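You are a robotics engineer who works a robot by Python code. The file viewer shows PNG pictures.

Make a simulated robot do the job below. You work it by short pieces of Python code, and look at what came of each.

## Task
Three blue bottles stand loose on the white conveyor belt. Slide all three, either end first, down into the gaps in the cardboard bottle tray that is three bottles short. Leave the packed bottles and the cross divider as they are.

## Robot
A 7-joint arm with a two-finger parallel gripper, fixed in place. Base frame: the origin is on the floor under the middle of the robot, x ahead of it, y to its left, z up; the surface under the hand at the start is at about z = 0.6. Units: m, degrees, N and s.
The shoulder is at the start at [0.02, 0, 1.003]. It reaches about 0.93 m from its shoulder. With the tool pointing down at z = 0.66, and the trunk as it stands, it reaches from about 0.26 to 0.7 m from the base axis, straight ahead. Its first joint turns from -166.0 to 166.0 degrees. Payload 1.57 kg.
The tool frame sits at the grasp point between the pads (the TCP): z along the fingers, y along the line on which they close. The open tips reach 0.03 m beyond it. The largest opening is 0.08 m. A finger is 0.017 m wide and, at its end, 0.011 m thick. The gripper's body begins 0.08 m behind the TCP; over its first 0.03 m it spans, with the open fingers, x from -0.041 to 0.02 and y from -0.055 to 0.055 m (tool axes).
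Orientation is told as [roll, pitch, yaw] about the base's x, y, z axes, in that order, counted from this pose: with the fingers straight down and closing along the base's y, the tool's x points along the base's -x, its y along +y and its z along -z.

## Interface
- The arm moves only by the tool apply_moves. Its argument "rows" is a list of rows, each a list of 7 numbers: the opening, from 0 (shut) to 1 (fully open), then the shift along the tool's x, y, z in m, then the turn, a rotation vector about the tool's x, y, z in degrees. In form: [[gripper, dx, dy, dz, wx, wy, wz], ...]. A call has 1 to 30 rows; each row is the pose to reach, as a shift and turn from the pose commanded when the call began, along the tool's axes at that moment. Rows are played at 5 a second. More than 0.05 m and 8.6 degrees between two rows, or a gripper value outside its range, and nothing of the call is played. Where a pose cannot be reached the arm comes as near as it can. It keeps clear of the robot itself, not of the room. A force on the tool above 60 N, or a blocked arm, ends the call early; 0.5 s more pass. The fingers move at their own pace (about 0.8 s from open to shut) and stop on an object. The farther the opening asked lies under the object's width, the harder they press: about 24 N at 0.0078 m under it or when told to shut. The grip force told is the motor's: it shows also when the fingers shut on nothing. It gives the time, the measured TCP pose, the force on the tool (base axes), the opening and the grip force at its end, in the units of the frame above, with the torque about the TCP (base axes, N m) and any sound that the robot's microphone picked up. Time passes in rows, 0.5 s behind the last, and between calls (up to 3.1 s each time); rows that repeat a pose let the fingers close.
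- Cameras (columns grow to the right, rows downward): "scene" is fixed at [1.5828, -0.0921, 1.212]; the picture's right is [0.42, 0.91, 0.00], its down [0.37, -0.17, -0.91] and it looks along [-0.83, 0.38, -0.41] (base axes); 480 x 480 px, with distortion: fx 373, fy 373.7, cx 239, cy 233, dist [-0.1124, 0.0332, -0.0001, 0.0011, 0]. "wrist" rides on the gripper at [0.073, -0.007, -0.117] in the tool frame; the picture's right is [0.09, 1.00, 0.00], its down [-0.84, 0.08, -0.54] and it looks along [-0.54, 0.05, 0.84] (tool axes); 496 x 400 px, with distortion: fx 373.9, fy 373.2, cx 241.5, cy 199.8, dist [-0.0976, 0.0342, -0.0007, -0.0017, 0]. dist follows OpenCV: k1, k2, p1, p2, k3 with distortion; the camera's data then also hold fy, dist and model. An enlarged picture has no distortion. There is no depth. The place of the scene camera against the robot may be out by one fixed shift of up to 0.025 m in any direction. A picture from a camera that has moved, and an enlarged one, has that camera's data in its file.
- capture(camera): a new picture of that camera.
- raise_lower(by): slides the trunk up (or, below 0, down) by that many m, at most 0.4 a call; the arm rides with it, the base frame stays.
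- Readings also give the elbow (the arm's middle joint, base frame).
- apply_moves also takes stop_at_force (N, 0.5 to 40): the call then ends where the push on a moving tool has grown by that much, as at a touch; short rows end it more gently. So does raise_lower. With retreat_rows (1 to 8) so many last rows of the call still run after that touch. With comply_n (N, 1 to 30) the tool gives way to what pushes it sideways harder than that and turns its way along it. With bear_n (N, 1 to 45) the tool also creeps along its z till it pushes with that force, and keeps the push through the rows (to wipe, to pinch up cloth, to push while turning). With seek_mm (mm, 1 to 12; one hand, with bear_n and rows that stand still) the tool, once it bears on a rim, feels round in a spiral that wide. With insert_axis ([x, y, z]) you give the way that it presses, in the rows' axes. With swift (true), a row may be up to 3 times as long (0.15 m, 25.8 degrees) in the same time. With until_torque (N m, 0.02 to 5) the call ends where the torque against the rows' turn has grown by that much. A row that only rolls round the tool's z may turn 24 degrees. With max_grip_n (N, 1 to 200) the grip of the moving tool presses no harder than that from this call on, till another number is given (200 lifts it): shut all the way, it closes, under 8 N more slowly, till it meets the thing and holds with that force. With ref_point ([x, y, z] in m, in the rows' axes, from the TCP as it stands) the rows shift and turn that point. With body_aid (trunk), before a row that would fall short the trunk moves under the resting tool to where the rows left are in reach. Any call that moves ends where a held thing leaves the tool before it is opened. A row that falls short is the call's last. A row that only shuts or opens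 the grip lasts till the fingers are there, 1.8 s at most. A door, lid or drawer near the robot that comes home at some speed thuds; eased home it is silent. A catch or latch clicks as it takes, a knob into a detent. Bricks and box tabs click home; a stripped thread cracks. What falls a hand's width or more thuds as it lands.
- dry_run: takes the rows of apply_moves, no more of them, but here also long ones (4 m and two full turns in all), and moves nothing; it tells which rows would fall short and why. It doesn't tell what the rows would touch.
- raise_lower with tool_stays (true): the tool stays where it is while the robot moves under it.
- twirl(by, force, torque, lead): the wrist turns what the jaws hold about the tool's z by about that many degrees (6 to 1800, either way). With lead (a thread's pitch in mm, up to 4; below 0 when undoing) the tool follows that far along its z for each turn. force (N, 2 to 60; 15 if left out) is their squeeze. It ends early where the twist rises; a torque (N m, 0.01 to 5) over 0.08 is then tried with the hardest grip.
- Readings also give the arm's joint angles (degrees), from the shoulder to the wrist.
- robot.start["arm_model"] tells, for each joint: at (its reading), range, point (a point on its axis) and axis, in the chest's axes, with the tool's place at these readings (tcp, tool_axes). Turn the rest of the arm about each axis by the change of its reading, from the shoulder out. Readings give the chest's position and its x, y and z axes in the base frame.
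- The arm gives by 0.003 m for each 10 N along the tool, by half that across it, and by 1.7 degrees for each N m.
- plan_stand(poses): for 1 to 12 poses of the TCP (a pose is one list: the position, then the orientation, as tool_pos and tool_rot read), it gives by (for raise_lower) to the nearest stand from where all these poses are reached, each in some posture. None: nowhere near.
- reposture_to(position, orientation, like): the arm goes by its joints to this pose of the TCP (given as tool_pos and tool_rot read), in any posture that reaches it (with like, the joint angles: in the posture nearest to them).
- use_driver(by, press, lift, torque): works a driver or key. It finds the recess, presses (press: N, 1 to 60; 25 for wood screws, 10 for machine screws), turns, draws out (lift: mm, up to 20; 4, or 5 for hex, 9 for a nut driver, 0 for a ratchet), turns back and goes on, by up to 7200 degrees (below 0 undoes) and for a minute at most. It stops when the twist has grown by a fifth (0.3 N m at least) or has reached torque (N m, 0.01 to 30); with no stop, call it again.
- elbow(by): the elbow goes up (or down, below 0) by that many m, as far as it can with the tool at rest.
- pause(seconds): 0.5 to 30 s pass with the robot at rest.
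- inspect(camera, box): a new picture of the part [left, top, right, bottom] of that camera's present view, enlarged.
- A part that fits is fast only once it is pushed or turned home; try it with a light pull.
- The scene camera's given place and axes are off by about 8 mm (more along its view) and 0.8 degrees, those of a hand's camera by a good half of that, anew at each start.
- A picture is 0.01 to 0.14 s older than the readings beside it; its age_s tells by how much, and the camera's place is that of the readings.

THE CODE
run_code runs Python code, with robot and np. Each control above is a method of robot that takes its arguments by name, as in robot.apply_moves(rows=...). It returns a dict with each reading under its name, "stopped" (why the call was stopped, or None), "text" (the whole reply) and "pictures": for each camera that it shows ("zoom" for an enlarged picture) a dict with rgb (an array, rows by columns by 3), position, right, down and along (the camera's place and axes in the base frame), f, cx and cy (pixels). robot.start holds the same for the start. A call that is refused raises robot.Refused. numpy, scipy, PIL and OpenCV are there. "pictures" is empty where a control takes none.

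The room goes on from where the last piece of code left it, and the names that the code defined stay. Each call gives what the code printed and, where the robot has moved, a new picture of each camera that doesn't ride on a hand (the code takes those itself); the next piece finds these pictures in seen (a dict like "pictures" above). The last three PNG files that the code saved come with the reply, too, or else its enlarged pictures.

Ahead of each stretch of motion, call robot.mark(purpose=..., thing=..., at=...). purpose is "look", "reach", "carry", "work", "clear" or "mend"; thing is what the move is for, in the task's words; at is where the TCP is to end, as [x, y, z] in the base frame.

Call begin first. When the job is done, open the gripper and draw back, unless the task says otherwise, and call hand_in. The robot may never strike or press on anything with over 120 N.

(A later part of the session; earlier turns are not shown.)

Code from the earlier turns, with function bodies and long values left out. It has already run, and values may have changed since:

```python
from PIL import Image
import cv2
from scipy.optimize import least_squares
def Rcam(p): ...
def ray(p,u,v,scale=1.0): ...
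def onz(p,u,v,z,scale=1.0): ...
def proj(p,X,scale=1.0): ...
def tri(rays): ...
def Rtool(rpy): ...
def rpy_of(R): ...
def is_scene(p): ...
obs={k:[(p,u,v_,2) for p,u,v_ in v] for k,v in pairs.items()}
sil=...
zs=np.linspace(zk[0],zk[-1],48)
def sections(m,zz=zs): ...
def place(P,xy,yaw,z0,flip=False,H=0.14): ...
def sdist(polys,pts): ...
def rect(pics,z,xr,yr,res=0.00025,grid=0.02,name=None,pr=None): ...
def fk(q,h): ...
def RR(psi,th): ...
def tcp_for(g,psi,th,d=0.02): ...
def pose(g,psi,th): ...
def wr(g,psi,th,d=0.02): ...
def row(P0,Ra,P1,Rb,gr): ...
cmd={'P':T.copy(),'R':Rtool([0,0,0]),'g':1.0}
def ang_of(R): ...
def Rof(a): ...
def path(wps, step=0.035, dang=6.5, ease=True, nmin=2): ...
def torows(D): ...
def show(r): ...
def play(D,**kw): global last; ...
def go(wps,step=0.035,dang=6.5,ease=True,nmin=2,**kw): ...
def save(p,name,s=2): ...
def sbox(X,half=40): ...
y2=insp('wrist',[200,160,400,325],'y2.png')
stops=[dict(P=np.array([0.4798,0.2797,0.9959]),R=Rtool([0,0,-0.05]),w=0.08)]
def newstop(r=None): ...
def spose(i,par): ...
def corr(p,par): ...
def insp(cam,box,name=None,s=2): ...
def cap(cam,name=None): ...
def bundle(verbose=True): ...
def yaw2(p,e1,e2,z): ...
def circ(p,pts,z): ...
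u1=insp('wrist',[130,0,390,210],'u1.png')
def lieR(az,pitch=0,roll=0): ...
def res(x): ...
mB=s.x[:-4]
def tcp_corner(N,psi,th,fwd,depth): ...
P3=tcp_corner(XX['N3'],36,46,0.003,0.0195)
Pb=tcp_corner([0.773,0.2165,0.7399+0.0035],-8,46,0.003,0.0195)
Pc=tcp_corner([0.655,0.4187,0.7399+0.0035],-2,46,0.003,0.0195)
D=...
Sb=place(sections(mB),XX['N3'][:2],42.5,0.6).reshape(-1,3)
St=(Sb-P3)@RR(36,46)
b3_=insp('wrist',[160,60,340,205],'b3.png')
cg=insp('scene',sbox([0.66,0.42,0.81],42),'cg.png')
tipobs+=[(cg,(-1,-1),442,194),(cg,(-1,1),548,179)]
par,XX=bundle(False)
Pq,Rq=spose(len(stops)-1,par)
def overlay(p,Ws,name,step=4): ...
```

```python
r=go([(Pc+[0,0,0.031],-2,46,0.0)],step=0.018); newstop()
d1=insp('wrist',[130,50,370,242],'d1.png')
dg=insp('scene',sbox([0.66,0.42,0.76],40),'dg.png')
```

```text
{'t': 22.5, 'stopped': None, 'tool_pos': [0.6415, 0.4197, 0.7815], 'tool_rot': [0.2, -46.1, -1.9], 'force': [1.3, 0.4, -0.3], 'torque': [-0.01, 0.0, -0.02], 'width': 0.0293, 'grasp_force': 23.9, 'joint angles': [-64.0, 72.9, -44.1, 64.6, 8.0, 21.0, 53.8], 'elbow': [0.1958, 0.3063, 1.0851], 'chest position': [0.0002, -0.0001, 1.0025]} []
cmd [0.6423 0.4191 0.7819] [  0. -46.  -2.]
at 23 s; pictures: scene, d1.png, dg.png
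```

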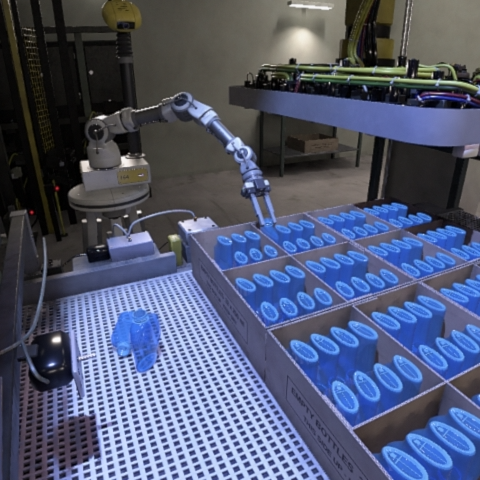

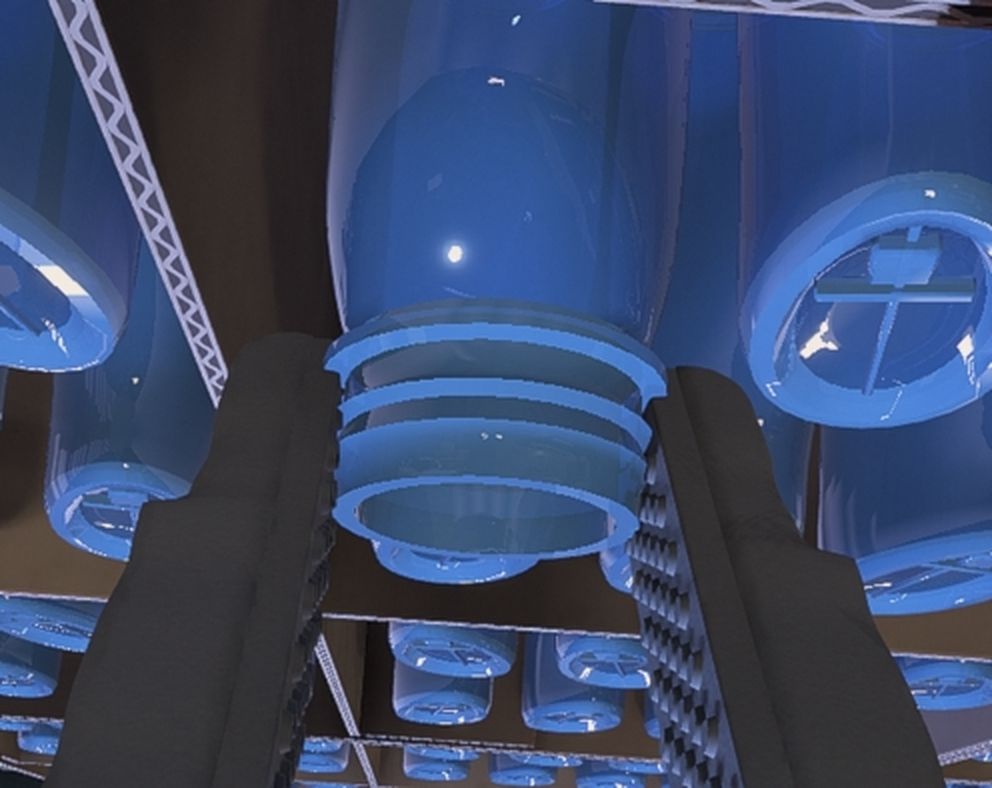

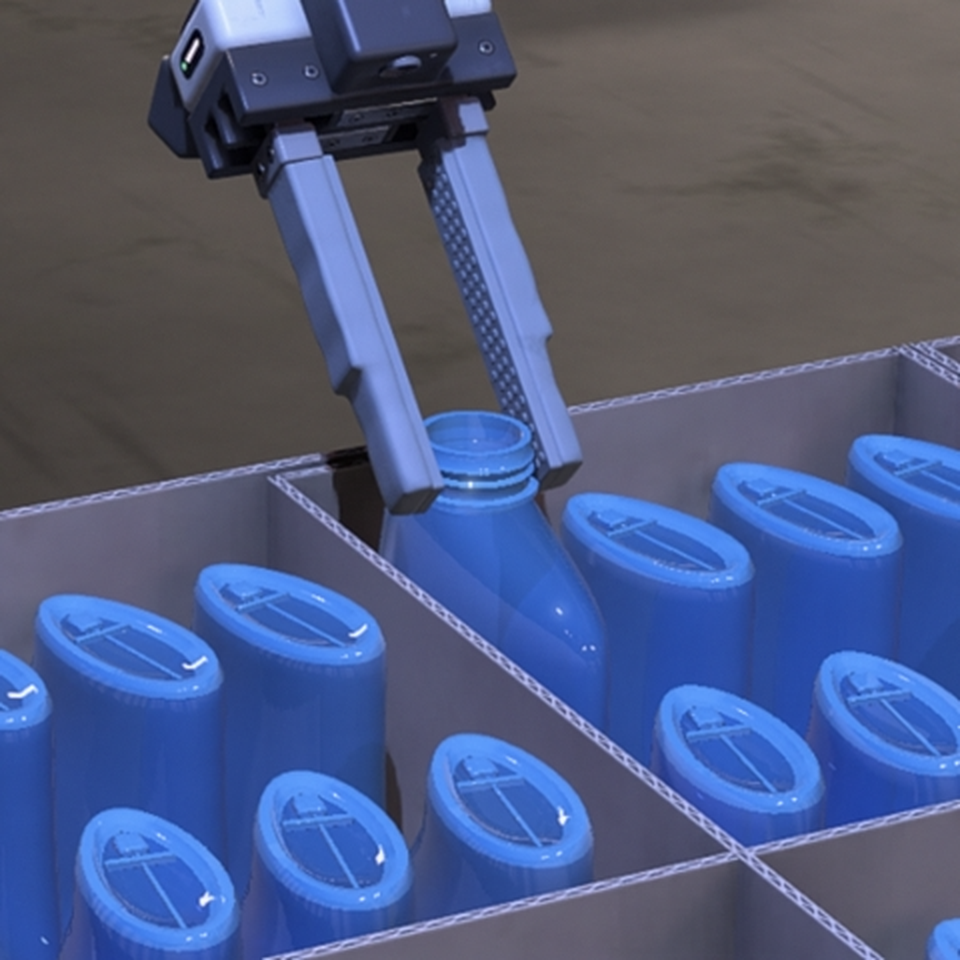

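```python
c=corr(d1,par); Pq,Rq=spose(len(stops)-1,par)
print('divider',onz(c,82,0,0.7483,2),onz(c,228,375,0.7483,2))
print('neighbour',[onz(c,u,v,0.7425,2) for u,v in((742,340),(748,300),(770,255),(820,210),(750,385))])
for sy in(-1,1): print(Pq+Rq@[0.0085,sy*0.0266,0.03],Pq+Rq@[-0.0085,sy*0.0266,0.03],Pq+Rq@[0.0085,sy*0.030,-0.0075])
```

```text
divider [0.6102 0.3858 0.7483] [0.6889 0.3868 0.7483]
neighbour [array([0.6797, 0.4492, 0.7425]), array([0.668 , 0.4474, 0.7425]), array([0.6562, 0.4471, 0.7425]), array([0.6455, 0.4496, 0.7425]), array([0.6947, 0.4535, 0.7425])]
[0.6566 0.3925 0.7546] [0.6684 0.3921 0.7669] [0.6295 0.3899 0.7807]
[0.6583 0.4456 0.7547] [0.6701 0.4452 0.767 ] [0.6314 0.4499 0.7807]
at 23 s; pictures: none, as the robot has not moved
```

```python
P=cmd['P'].copy()
D=np.array([np.r_[P+[0,-0.0017*min(1,(i+1)/2),-0.0047*(i+1)],-2,46,0,0] for i in range(7)])
r=play(D,stop_at_force=3); newstop()
d1=insp('wrist',[130,50,370,242],'d1.png')
dg=insp('scene',sbox([0.66,0.42,0.76],40),'dg.png')
```

```text
t: 24.7
tool_pos: [0.6426, 0.4172, 0.7515]
tool_rot: [0.2, -46.1, -1.9]
force: [-0.2, 0.1, 0.6]
torque: [0.0, -0.01, 0.03]
width: 0.0293
grasp_force: 23.8
joint angles: [-63.7, 76.2, -44.2, 63.4, 8.5, 19.4, 55.4]
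elbow: [0.2, 0.3077, 1.065]
joints allow a turn about the tool's z of: [150.0, -270.0]
trunk travel left (down, up): [-0.183, 0.297]
chest position: [0.0002, -0.0001, 1.0024]
chest axes: [[1.0, 0.0, 0.0], [0.0, 1.0, 0.0], [0.0, 0.0, 1.0]]
stopped in row 7: the force on the tool changed by as much as was asked; the commanded pose now lies on the row's line, as far along as the tool got
{'t': 24.7, 'stopped': "stopped in row 7: the force on the tool changed by as much as was asked; the commanded pose now lies on the row's line, as far along as the tool got", 'tool_pos': [0.6426, 0.4172, 0.7515], 'tool_rot': [0.2, -46.1, -1.9], 'force': [-0.2, 0.1, 0.6], 'torque': [0.0, -0.01, 0.03], 'width': 0.0293, 'grasp_force': 23.8, 'joint angles': [-63.7, 76.2, -44.2, 63.4, 8.5, 19.4, 55.4], 'elbow': [0.2, 0.3077, 1.065], 'chest position': [0.0002, -0.0001, 1.0024]} []
cmd [0.6426 0.4172 0.7515] [  0.2 -46.1  -1.9]
at 25 s; pictures: scene, d1.png, dg.png
```

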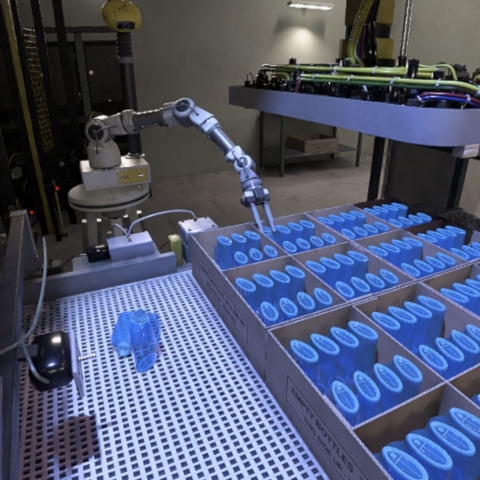

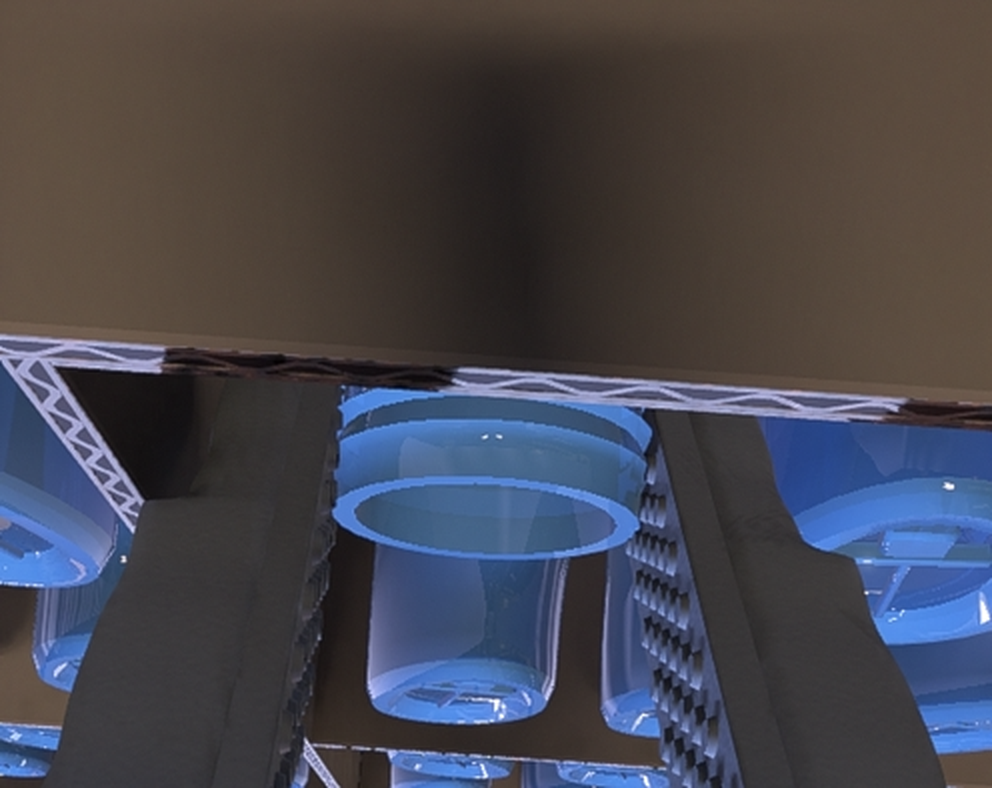

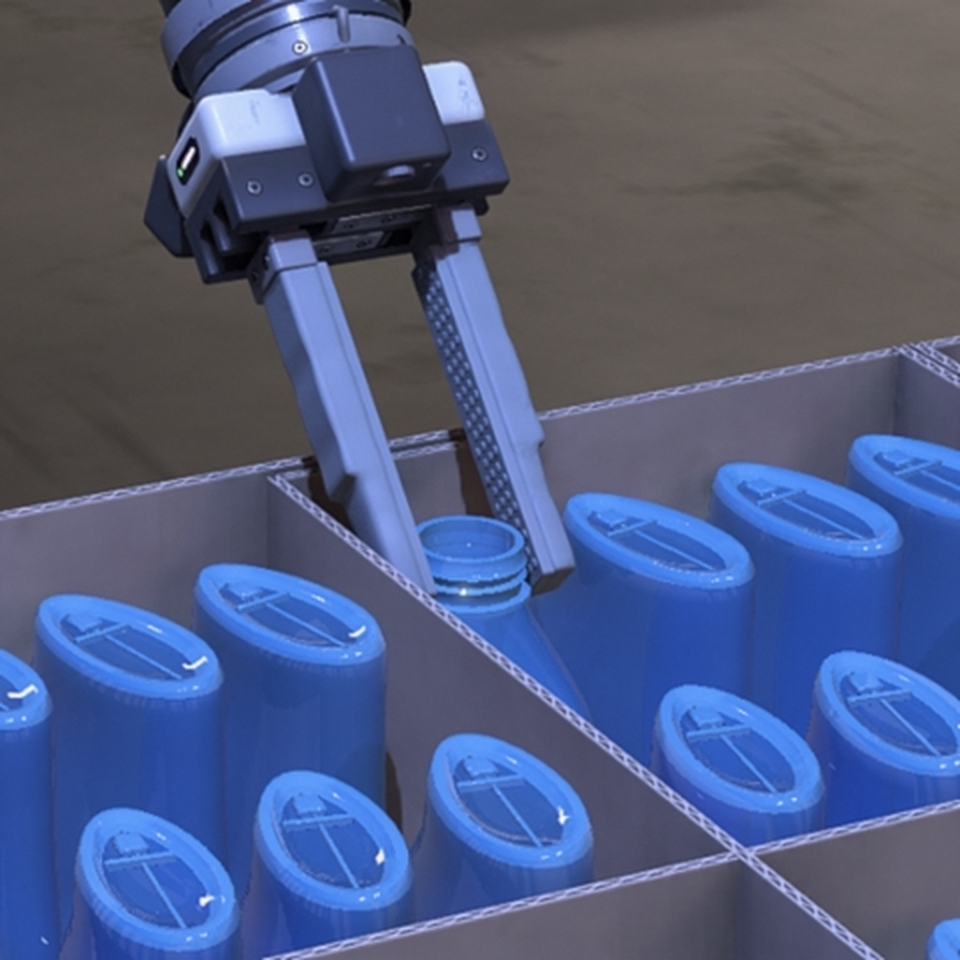

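```python
cmd.update(P=np.array([0.6423,0.4174,0.7515]),R=RR(-2,46))
robot.mark(purpose='clear',thing='blue bottle in the single gap',at=[0.625,0.418,0.80])
r=play(np.array([np.r_[cmd['P'],-2,46,0,0.43]]))
if r['width']>0.0322 and r['grasp_force']<2:
    r=go([([0.625,0.418,0.80],-2,46,0.43)],step=0.018)
newstop()
d1=insp('wrist',[100,0,400,240],'d1.png')
dg=insp('scene',sbox([0.66,0.42,0.76],40),'dg.png')
```

```text
{'t': 25.3, 'stopped': None, 'tool_pos': [0.6426, 0.416, 0.7519], 'tool_rot': [0.2, -46.1, -1.9], 'force': [0.6, -0.1, 0.3], 'torque': [-0.01, 0.04, -0.02], 'width': 0.0344, 'grasp_force': 0.0, 'joint angles': [-63.7, 76.1, -44.2, 63.8, 8.5, 19.1, 55.3], 'elbow': [0.1993, 0.3093, 1.0674], 'chest position': [0.0002, -0.0001, 1.0025]} []
cmd [0.6423 0.4174 0.7515] [  0. -46.  -2.]
{'t': 26.7, 'stopped': None, 'tool_pos': [0.6236, 0.4174, 0.7992], 'tool_rot': [0.2, -46.1, -1.9], 'force': [0.9, -0.5, 0.3], 'torque': [-0.01, -0.02, -0.02], 'width': 0.0344, 'grasp_force': 0.0, 'joint angles': [-66.9, 69.3, -44.7, 70.0, 7.5, 20.0, 53.6], 'elbow': [0.1762, 0.3075, 1.1061], 'chest position': [0.0002, -0.0001, 1.0025]} []
cmd [0.625 0.418 0.8  ] [  0. -46.  -2.]
at 27 s; pictures: scene, d1.png, dg.png
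```

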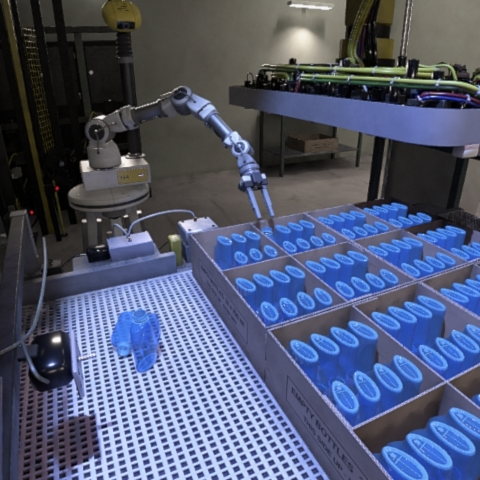

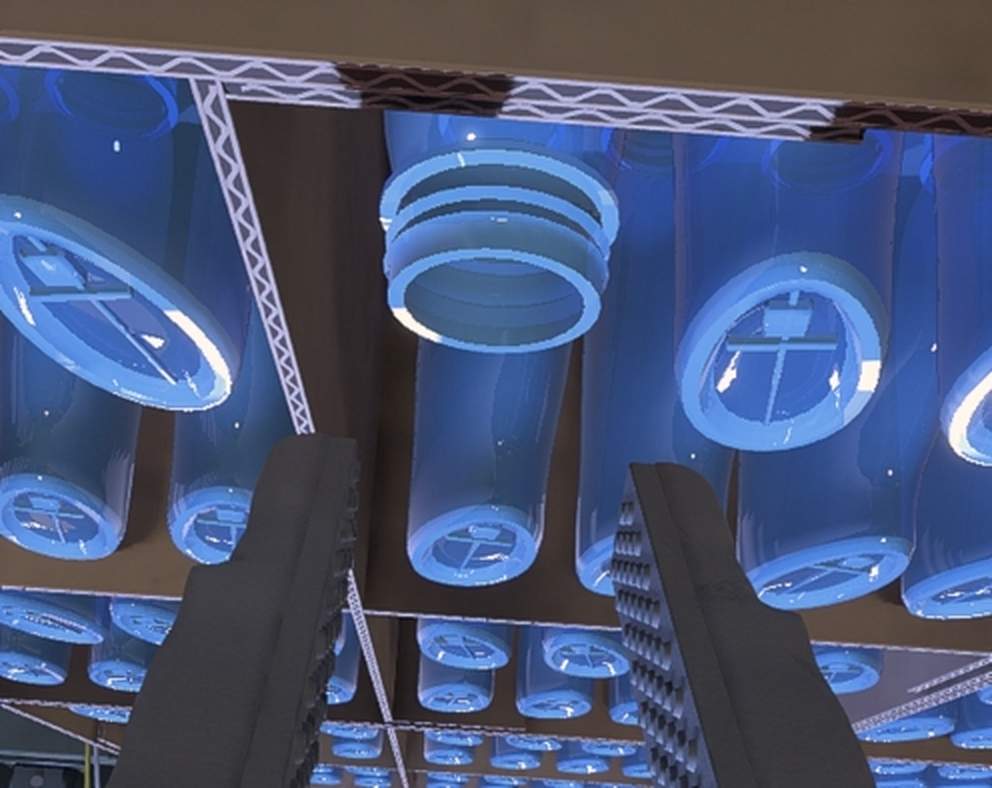

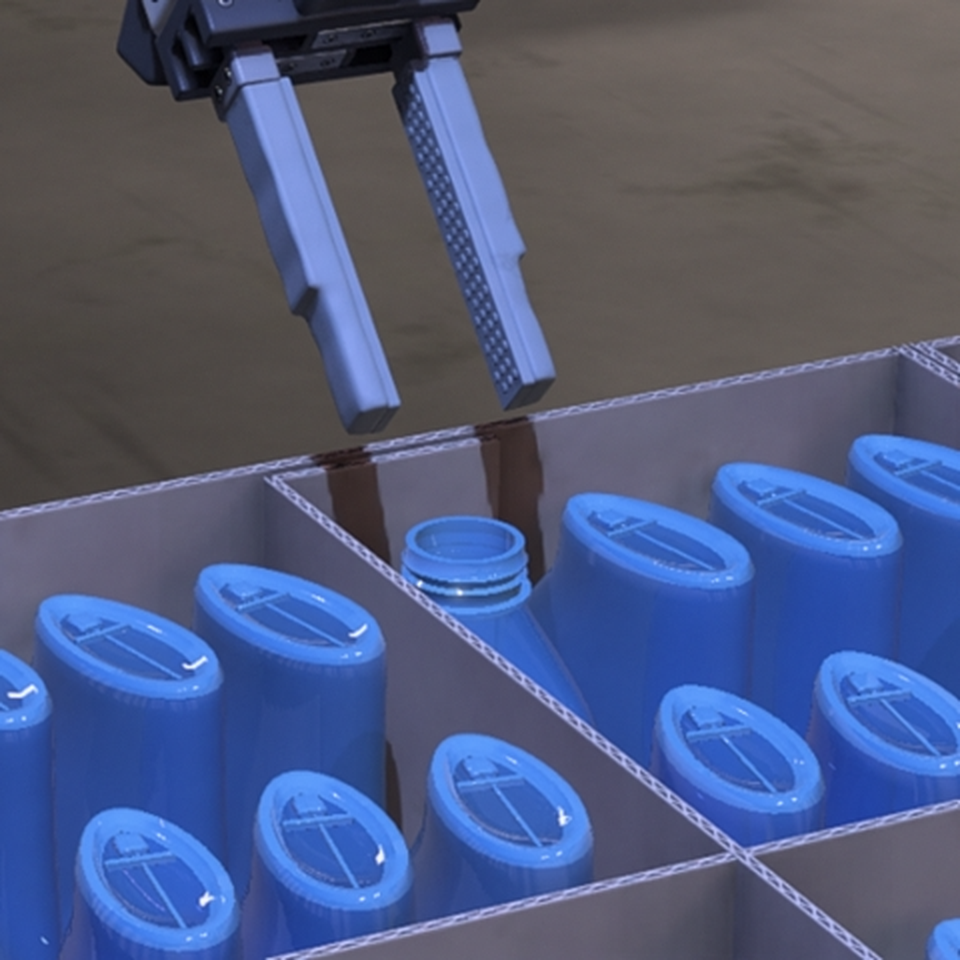

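```python
def fityaw(N,views,y0):
    cc=[(corr(p,par),np.array(pts,float)) for p,pts in views]; S=sections(mB)
    def f(x): return np.concatenate([sdist(proj(c,place(S,N[:2],x[0],0.6).reshape(-1,3),2).reshape(len(zs),-1,2),pts) for c,pts in cc])
    s=least_squares(f,[y0],diff_step=1e-3); return s.x[0],np.std(s.fun)
print(fityaw(XX['N2'],[sil['B2']],133),fityaw(XX['N2'],[sil['B2y']],133),yaw2(y2,(147,412),(218,340),0.602),yaw2(u1,(712,585),(780,508),0.602))
P2=tcp_corner(XX['N2'],-8,63,0.005,0.019)
robot.mark(purpose='reach',thing='far loose blue bottle',at=list(map(float,P2)))
r=robot.raise_lower(by=-0.12,tool_stays=True); show(r)
D=path([([0.715,0.22,0.815],-4,54,0.7),([0.82,0.01,0.785],-8,63,0.7),(P2-RR(-8,63)[:,2]*0.06,-8,63,0.7)],step=0.04)
print(robot.dry_run(rows=torows(np.vstack([D,np.r_[P2,-8,63,0,0.7]])))['text'],len(D))
print(np.round(D,3))
```

```text
(np.float64(133.54643085872704), np.float64(2.163743217669042)) (np.float64(133.24810667984954), np.float64(1.9572276324783817)) 128.36507025616604 125.80777735157345
{'t': 29.2, 'stopped': None, 'tool_pos': [0.6239, 0.4178, 0.7998], 'tool_rot': [0.2, -46.1, -1.9], 'force': [-0.2, 0.9, 1.6], 'torque': [0.01, 0.04, 0.01], 'width': 0.0344, 'grasp_force': 0.0, 'joint angles': [-67.1, 57.8, -45.7, 69.1, 5.8, 29.6, 47.6], 'elbow': [0.1671, 0.2829, 1.0597], 'chest position': [-0.0012, 0.0002, 0.8825]} []
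every row is in reach 15
[[ 0.63   0.406  0.802 -2.075 46.47   0.     0.454]
 [ 0.641  0.382  0.806 -2.246 47.416  0.     0.501]
 [ 0.657  0.346  0.81  -2.553 48.849  0.     0.569]
 [ 0.673  0.31   0.812 -2.913 50.296  0.     0.627]
 [ 0.689  0.274  0.814 -3.317 51.758  0.     0.672]
 [ 0.706  0.239  0.815 -3.759 53.231  0.     0.696]
 [ 0.723  0.203  0.815 -4.264 54.766  0.     0.7  ]
 [ 0.739  0.167  0.812 -4.994 56.591  0.     0.7  ]
 [ 0.754  0.13   0.808 -5.855 58.537  0.     0.7  ]
 [ 0.77   0.095  0.803 -6.721 60.387  0.     0.7  ]
 [ 0.788  0.06   0.796 -7.46  61.914  0.     0.7  ]
 [ 0.808  0.027  0.789 -7.926 62.853  0.     0.7  ]
 [ 0.832 -0.004  0.781 -8.    63.     0.     0.7  ]
 [ 0.851 -0.02   0.773 -8.    63.     0.     0.7  ]
 [ 0.861 -0.028  0.769 -8.    63.     0.     0.7  ]]
at 29 s; pictures: scene
```

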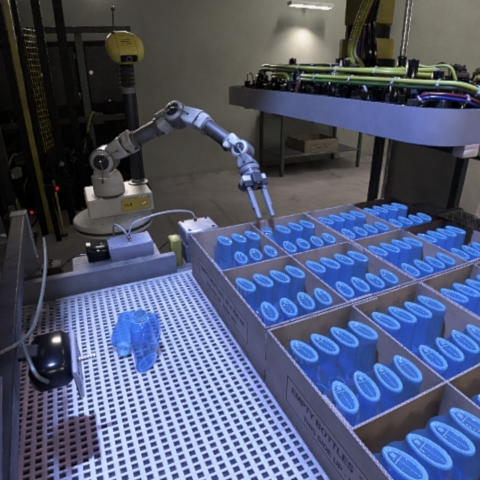

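```python
r=play(D); newstop()
w6=cap('wrist','w6.png')
e1=insp('wrist',[130,0,370,192],'e1.png')
eg=insp('scene',sbox([0.915,-0.035,0.71],46),'eg.png')
```

```text
{'t': 32.8, 'stopped': None, 'tool_pos': [0.8605, -0.0272, 0.771], 'tool_rot': [0.0, -62.9, -7.5], 'force': [-0.6, -0.6, 0.0], 'torque': [-0.02, 0.01, -0.01], 'width': 0.0563, 'grasp_force': 0.1, 'joint angles': [-8.4, 63.3, -18.1, 59.5, -10.4, -3.5, 28.2], 'elbow': [0.3554, 0.041, 1.0142], 'chest position': [-0.0012, 0.0002, 0.8826]} []
cmd [ 0.8606 -0.0285  0.7695] [  0. -63.  -8.]
at 33 s; pictures: scene, w6.png, e1.png, eg.png
```

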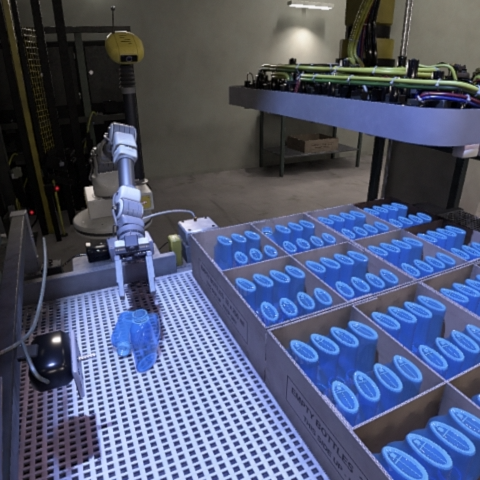

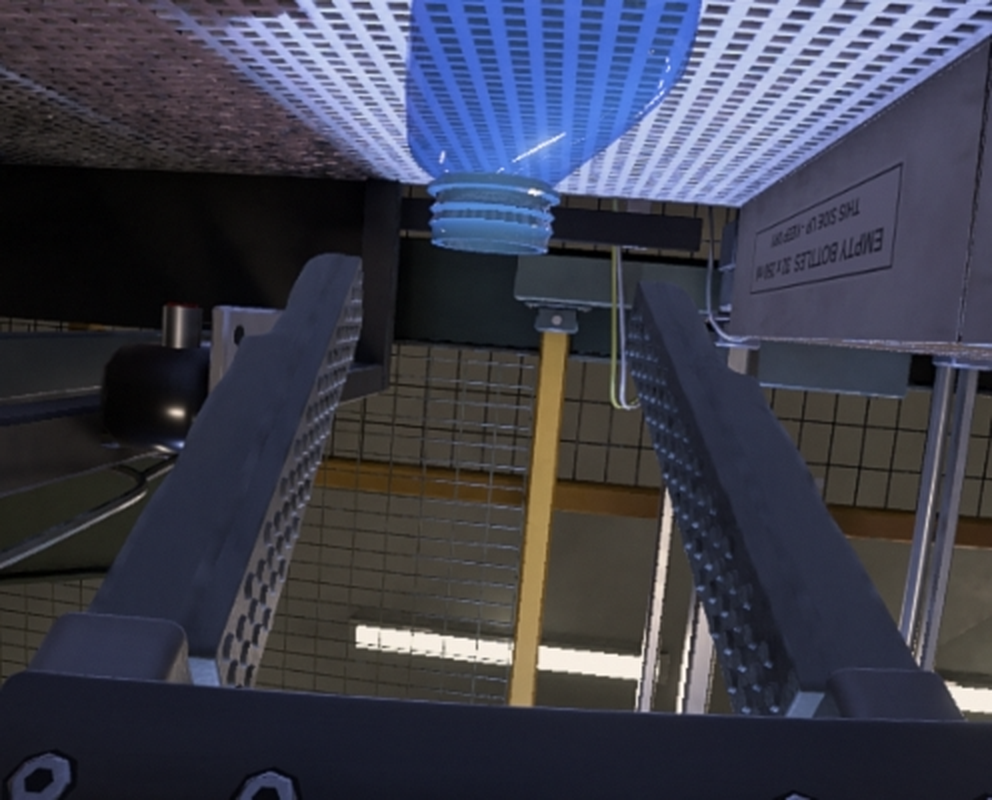

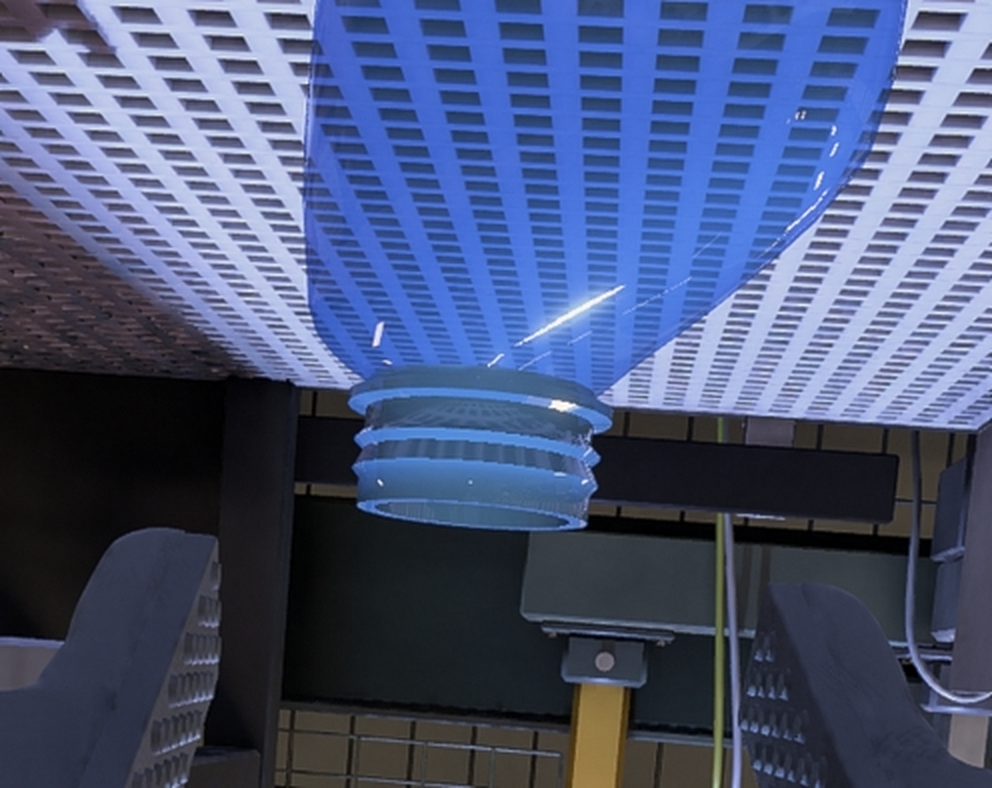

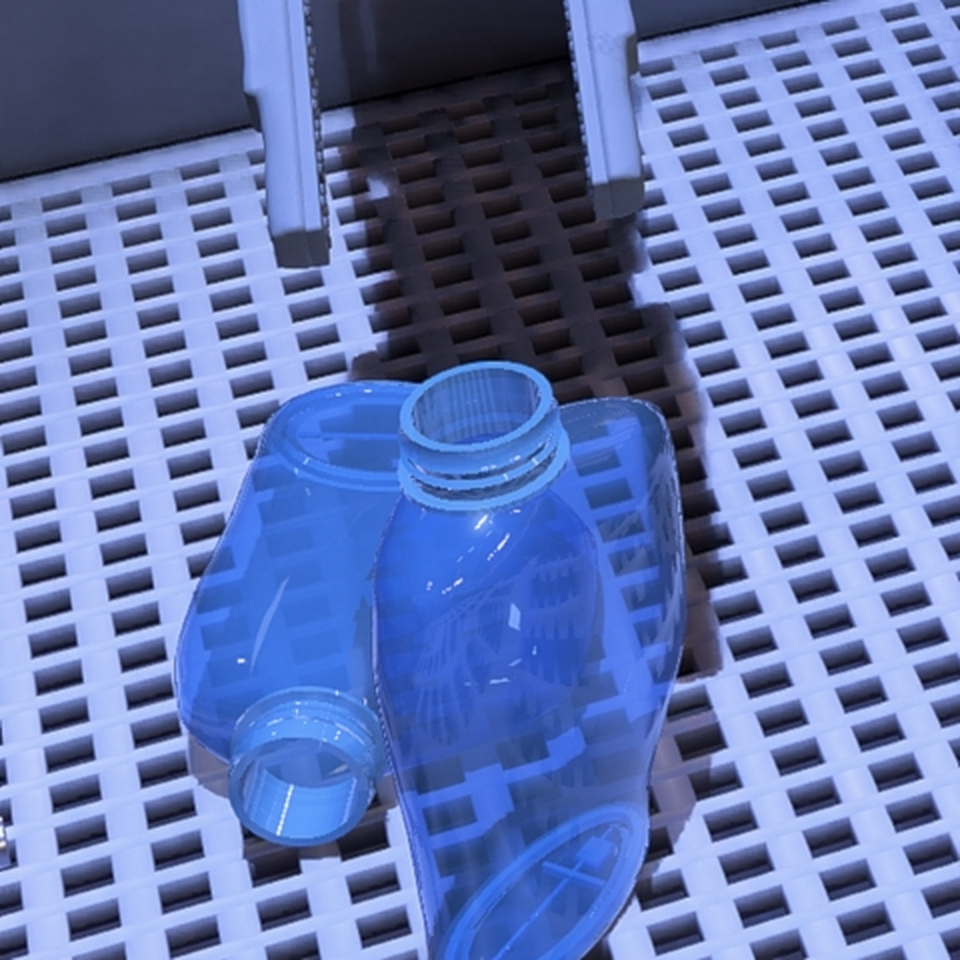

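```python
obs['N2'].append((e1,472,514.5,2))
tipobs+=[(eg,(-1,-1),328,229),(eg,(1,-1),330,264),(eg,(-1,1),593,184),(eg,(1,1),595,219)]
par,XX=bundle(False); print(par[:14],par[-6:],{k:XX[k] for k in('P1','P2','N2','b1','C0')})
Pq,Rq=spose(len(stops)-1,par); print(Pq,rpy_of(Rq),Pq-cmd['P'])
print(fityaw(XX['N2'],[(e1,[(314,2),(307,100),(304,200),(310,300),(906,2),(895,80),(880,135)])],133))
off=(Pq-cmd['P'])*0.6; assert np.linalg.norm(off)<0.003
cmd['P']=cmd['P']+off
P2=tcp_corner(XX['N2'],-8,63,0.004,0.018)
robot.mark(purpose='reach',thing='far loose blue bottle',at=list(map(float,P2)))
D=path([(P2,-8,63,0.6)],step=0.02)
D=np.vstack([D,np.r_[D[-1][:6],0.0]])
r=play(D); newstop(); sg2=len(stops)-1
f1=insp('wrist',[130,0,400,216],'f1.png')
fg=insp('scene',sbox([0.925,-0.035,0.68],46),'fg.png')
```

```text
[ 0.0296 -0.014   0.0089  0.0042  0.009  -0.0044 -0.004  -0.0019  0.0017
  0.0015  0.0034 -0.0017  0.0008 -0.0008] [-0.     -0.0002 -0.      0.0001  0.0003  0.0003] {'P1': array([0.8474, 0.1862, 0.7484]), 'P2': array([0.7782, 0.1861, 0.7481]), 'N2': array([ 0.9313, -0.0382,  0.74  ]), 'b1': array([0.7831, 0.2653, 0.7424]), 'C0': array([0.5981, 0.1805, 0.7497])}
[ 0.8605 -0.0278  0.7705] [  0.0083 -62.9182  -7.659 ] [-0.0001  0.0007  0.001 ]
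(np.float64(132.46845608443877), np.float64(2.142704420220794))
{'t': 34.6, 'stopped': None, 'tool_pos': [0.9119, -0.035, 0.7425], 'tool_rot': [-0.4, -63.0, -7.5], 'force': [0.7, 0.0, 0.3], 'torque': [-0.02, -0.01, -0.01], 'width': 0.0293, 'grasp_force': 23.6, 'joint angles': [-2.1, 79.3, -11.2, 29.2, -11.5, 9.8, 24.6], 'elbow': [0.3781, 0.0045, 0.9151], 'chest position': [-0.0012, 0.0002, 0.8826]} []
cmd [ 0.9126 -0.0356  0.7432] [  0. -63.  -8.]
at 35 s; pictures: scene, f1.png, fg.png
```

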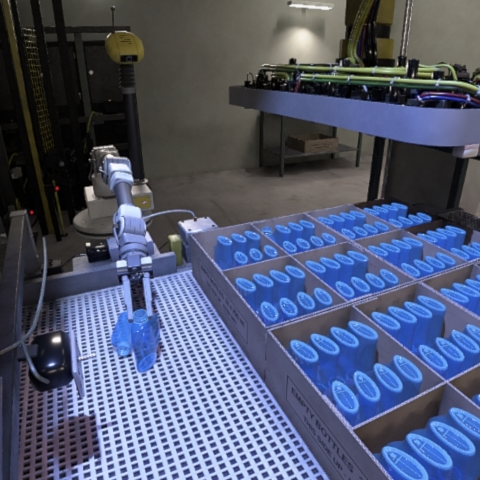

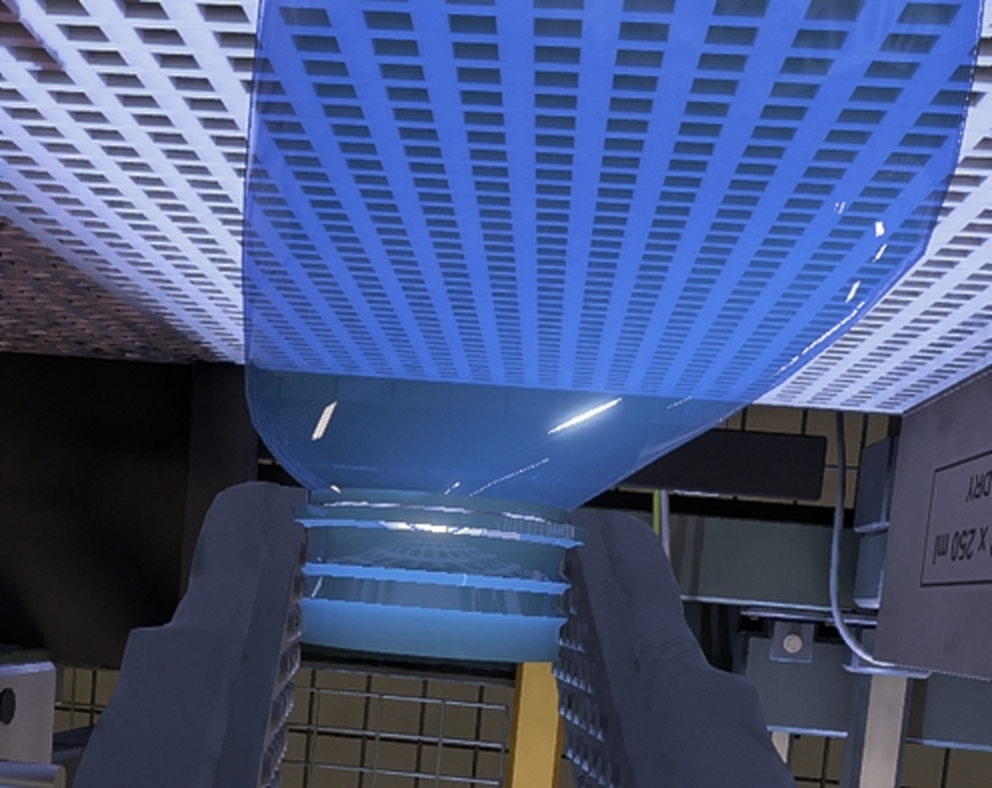

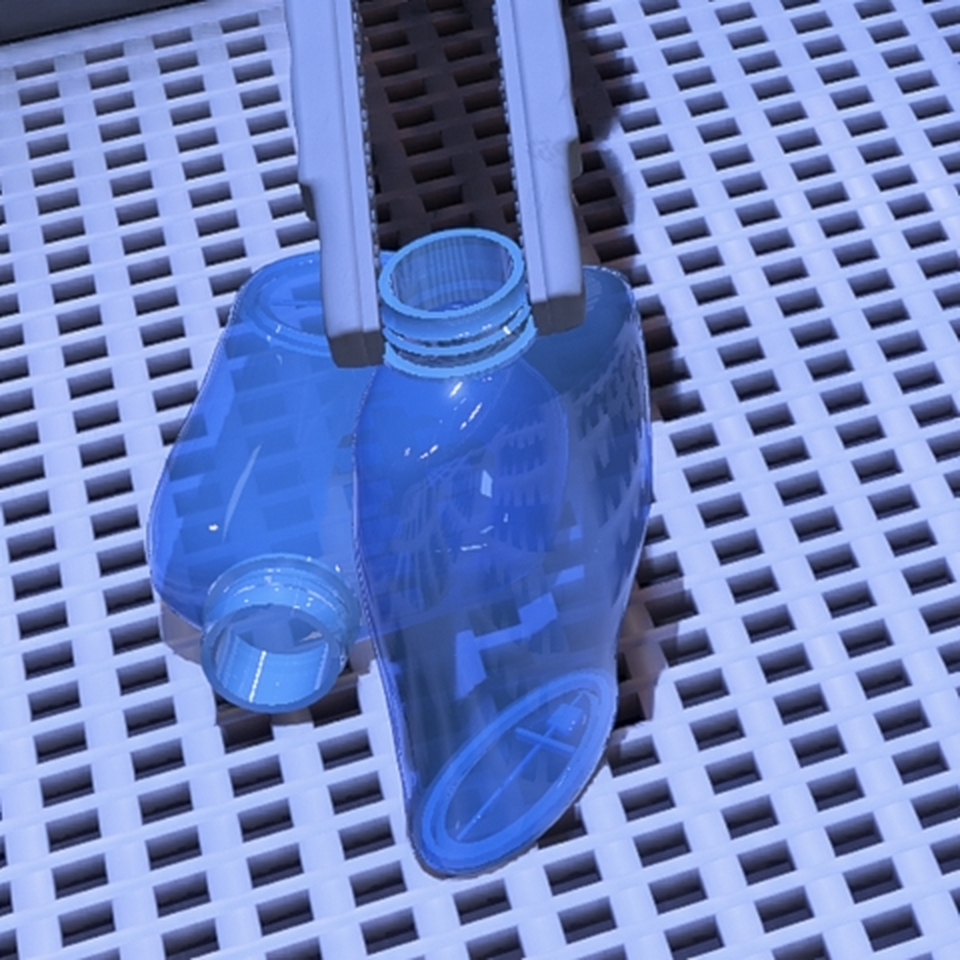

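```python
Pq,Rq=spose(sg2,par)
St=(place(sections(mB),XX['N2'][:2],132.8,0.6).reshape(-1,3)-Pq)@Rq; Nt=Rq.T@(XX['N2']-Pq)
Pb=tcp_corner([0.798,0.2165,0.7445],36.3,63,0.004,0.018)
robot.mark(purpose='carry',thing='blue bottle to the far gap by the tray wall',at=list(map(float,Pb+[0,0,0.018])))
D=path([(P2+[-0.004,0.003,0.06],-7,63,0.0),([0.862,0.04,0.895],8,63,0.0),([0.818,0.125,0.921],24,63,0.0),([Pb[0],Pb[1],0.912],36.3,63,0.0)],step=0.026)
print(robot.dry_run(rows=torows(np.vstack([D,np.r_[Pb,36.3,63,0,0]])))['text'],len(D))
for d in D:
    W=St@Rof(d[3:6]).T+d[:3]; lo=W[W[:,2]<0.76]
    assert not len(lo) or lo[:,1].max()<0.15
r=play(D); newstop()
f2=insp('wrist',[130,0,400,216],'f2.png')
gg=insp('scene',sbox([0.79,0.2165,0.82],52))
Pq,Rq=spose(len(stops)-1,par)
overlay(gg,[St@Rq.T+Pq,place(sections(mB),(0.7915,0.2638),173,0.605,True,0.1399)],'ov.png')
```

```text
every row is in reach 17
{'t': 38.5, 'stopped': None, 'tool_pos': [0.7821, 0.2053, 0.913], 'tool_rot': [-0.8, -63.0, 37.2], 'force': [1.4, -0.5, -0.6], 'torque': [0.02, 0.0, -0.02], 'width': 0.0288, 'grasp_force': 24.2, 'joint angles': [17.3, 54.7, 51.2, 67.4, -18.7, 13.7, -24.7], 'elbow': [0.3193, -0.0652, 1.0697], 'chest position': [-0.0012, 0.0002, 0.8826]} []
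cmd [0.7828 0.2053 0.912 ] [  0.  -63.   36.3]
at 38 s; pictures: scene, f2.png, ov.png
```

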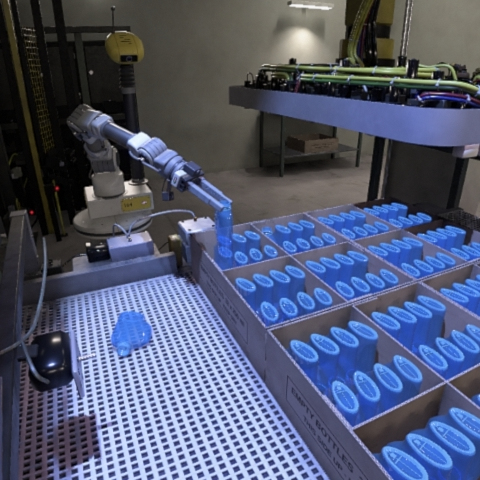

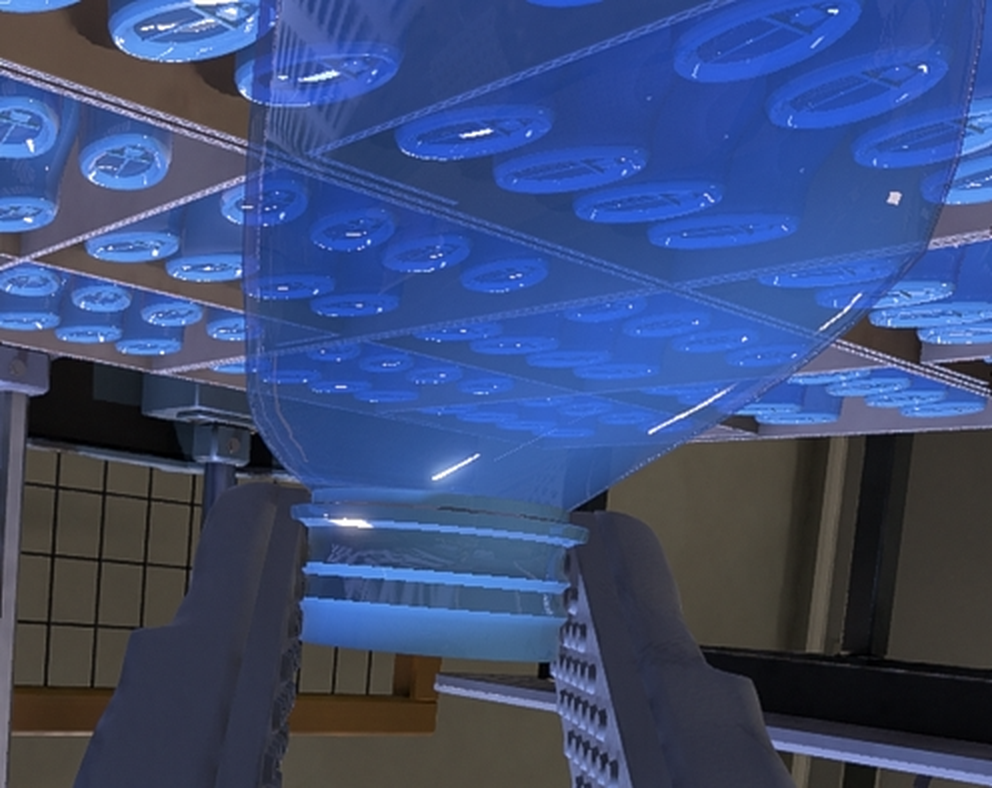

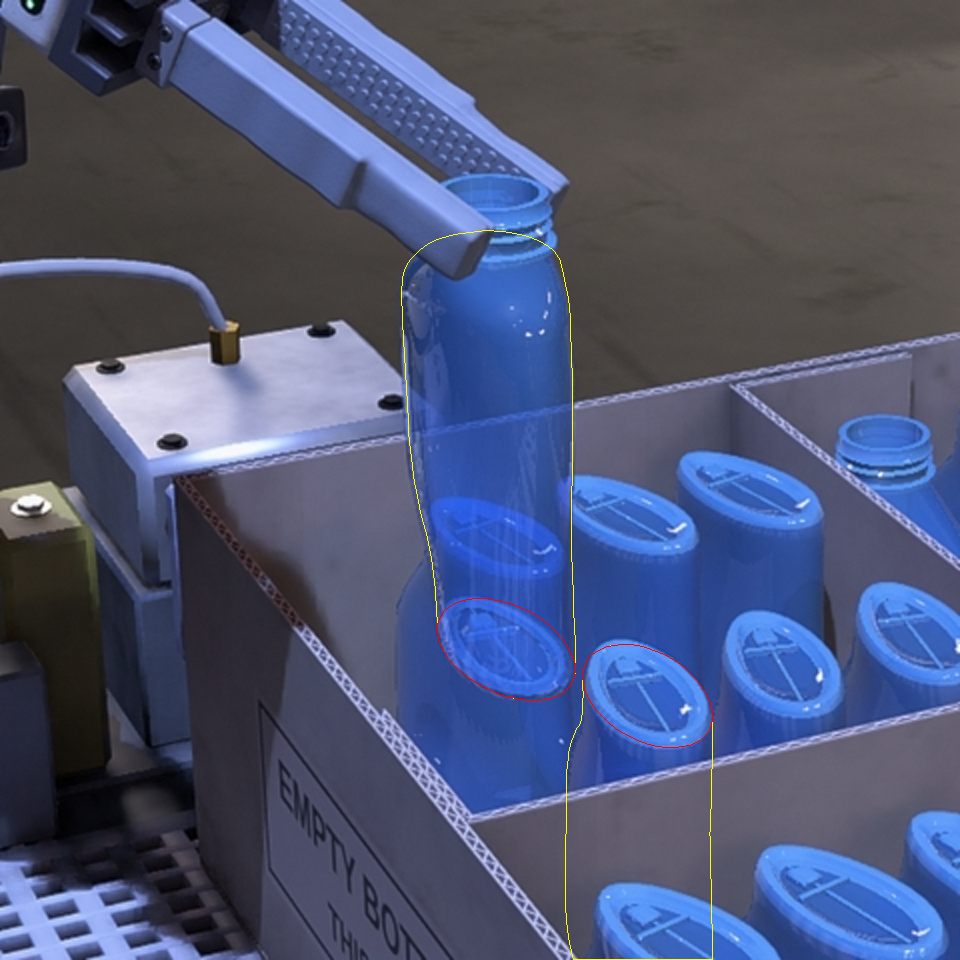

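```python
def fingers(w):
    pts=[]
    for s_ in np.arange(0,0.11,0.0015):
        th=np.interp(s_,[0,0.037,0.11],[0.012,0.0155,0.018])
        for sy in(-1,1):
            for x in np.linspace(-0.0085,0.0085,7):
                for f in np.linspace(0,1,5): pts.append([x,sy*(w/2+f*th),0.03-s_])
    return np.array(pts)
def dbox(W,lo,hi):
    q=np.maximum(np.array(lo)-W,W-np.array(hi)); return (np.linalg.norm(np.maximum(q,0),axis=1)+np.minimum(q.max(1),0)).min()
from scipy.spatial import cKDTree
boxes={'wall':([0.597,0.1785,0.6],[1.1,0.1825,0.7498]),'near':([0.594,0.1785,0.6],[0.601,0.6,0.7498]),'tab':([0.7775,0.184,0.6],[0.849,0.1882,0.7485]),'div':([0.8455,0.184,0.6],[0.8495,0.59,0.7485])}
trees={'b1':cKDTree(place(sections(mB,np.linspace(0,0.121,100)),(0.7915,0.2638),173,0.605,True,0.1399).reshape(-1,3)),'a1':cKDTree(place(sections(mB,np.linspace(0,0.121,100)),(0.672,0.2645),191,0.605,True,0.1399).reshape(-1,3))}
def clear(W): return {**{k:round(float(dbox(W,*b))*1000,1) for k,b in boxes.items()},**{k:round(float(t.query(W)[0].min())*1000,1) for k,t in trees.items()}}
F=fingers(0.036)
for dy in (0,0.001,0.002):
    for dz in (0.012,0.015,0.018,0.021):
        print(dy,dz,clear(F@Rq.T+Pb+[0,dy,dz]))
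print(clear(St@Rq.T+Pb), Pq+Rq@Nt, (St@Rq.T+Pq)[:48].mean(0))
```

```text
0 0.012 {'wall': -0.9, 'near': 107.3, 'tab': -1.7, 'div': 20.9, 'b1': 2.3, 'a1': 61.2}
0 0.015 {'wall': 0.8, 'near': 108.4, 'tab': -0.7, 'div': 21.9, 'b1': 3.2, 'a1': 62.1}
0 0.018 {'wall': 3.2, 'near': 109.6, 'tab': 0.9, 'div': 23.0, 'b1': 4.3, 'a1': 63.2}
0 0.021 {'wall': 5.6, 'near': 110.8, 'tab': 3.2, 'div': 24.2, 'b1': 5.5, 'a1': 64.4}
0.001 0.012 {'wall': -0.4, 'near': 107.3, 'tab': -1.7, 'div': 20.9, 'b1': 1.6, 'a1': 60.5}
0.001 0.015 {'wall': 1.5, 'near': 108.4, 'tab': -0.7, 'div': 21.9, 'b1': 2.4, 'a1': 61.5}
0.001 0.018 {'wall': 3.8, 'near': 109.6, 'tab': 1.5, 'div': 23.0, 'b1': 3.5, 'a1': 62.6}
0.001 0.021 {'wall': 6.2, 'near': 110.8, 'tab': 3.8, 'div': 24.2, 'b1': 4.8, 'a1': 63.7}
0.002 0.012 {'wall': -0.3, 'near': 107.3, 'tab': -1.7, 'div': 20.9, 'b1': 0.9, 'a1': 59.8}
0.002 0.015 {'wall': 2.0, 'near': 108.4, 'tab': -0.1, 'div': 21.9, 'b1': 1.7, 'a1': 60.8}
0.002 0.018 {'wall': 4.4, 'near': 109.6, 'tab': 2.0, 'div': 23.0, 'b1': 2.9, 'a1': 61.9}
0.002 0.021 {'wall': 6.8, 'near': 110.8, 'tab': 4.4, 'div': 24.2, 'b1': 4.2, 'a1': 63.1}
{'wall': 16.0, 'near': 137.9, 'tab': 10.3, 'div': 7.9, 'b1': 11.9, 'a1': 52.4} [0.7981 0.2165 0.91  ] [0.7994 0.2162 0.7719]
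at 38 s; pictures: none, as the robot has not moved
```

```python
r=go([(Pb+[-0.0005,0.001,0.0188],36.3,63,0.0)],step=0.016); newstop()
f3=insp('wrist',[130,0,400,216],'f3.png')
hg=insp('scene',sbox([0.79,0.2165,0.75],40),'hg.png')
Pq,Rq=spose(len(stops)-1,par); print(clear(fingers(0.0344)@Rq.T+Pq),clear(St@Rq.T+Pq))
```

```text
{'t': 41.3, 'stopped': None, 'tool_pos': [0.7827, 0.2066, 0.7665], 'tool_rot': [-0.8, -63.0, 37.3], 'force': [-0.3, -0.4, -0.4], 'torque': [-0.03, 0.0, 0.02], 'width': 0.0291, 'grasp_force': 23.9, 'joint angles': [17.3, 67.2, 49.1, 71.7, -22.4, 0.2, -29.4], 'elbow': [0.3504, -0.0779, 1.0018], 'chest position': [-0.0012, 0.0002, 0.8826]} []
cmd [0.7823 0.2063 0.7665] [  0.  -63.   36.3]
{'wall': 5.0, 'near': 110.2, 'tab': 2.6, 'div': 24.0, 'b1': 4.3, 'a1': 63.3} {'wall': 17.2, 'near': 137.6, 'tab': 11.5, 'div': 8.1, 'b1': 10.4, 'a1': 51.5}
at 41 s; pictures: scene, f3.png, hg.png
```

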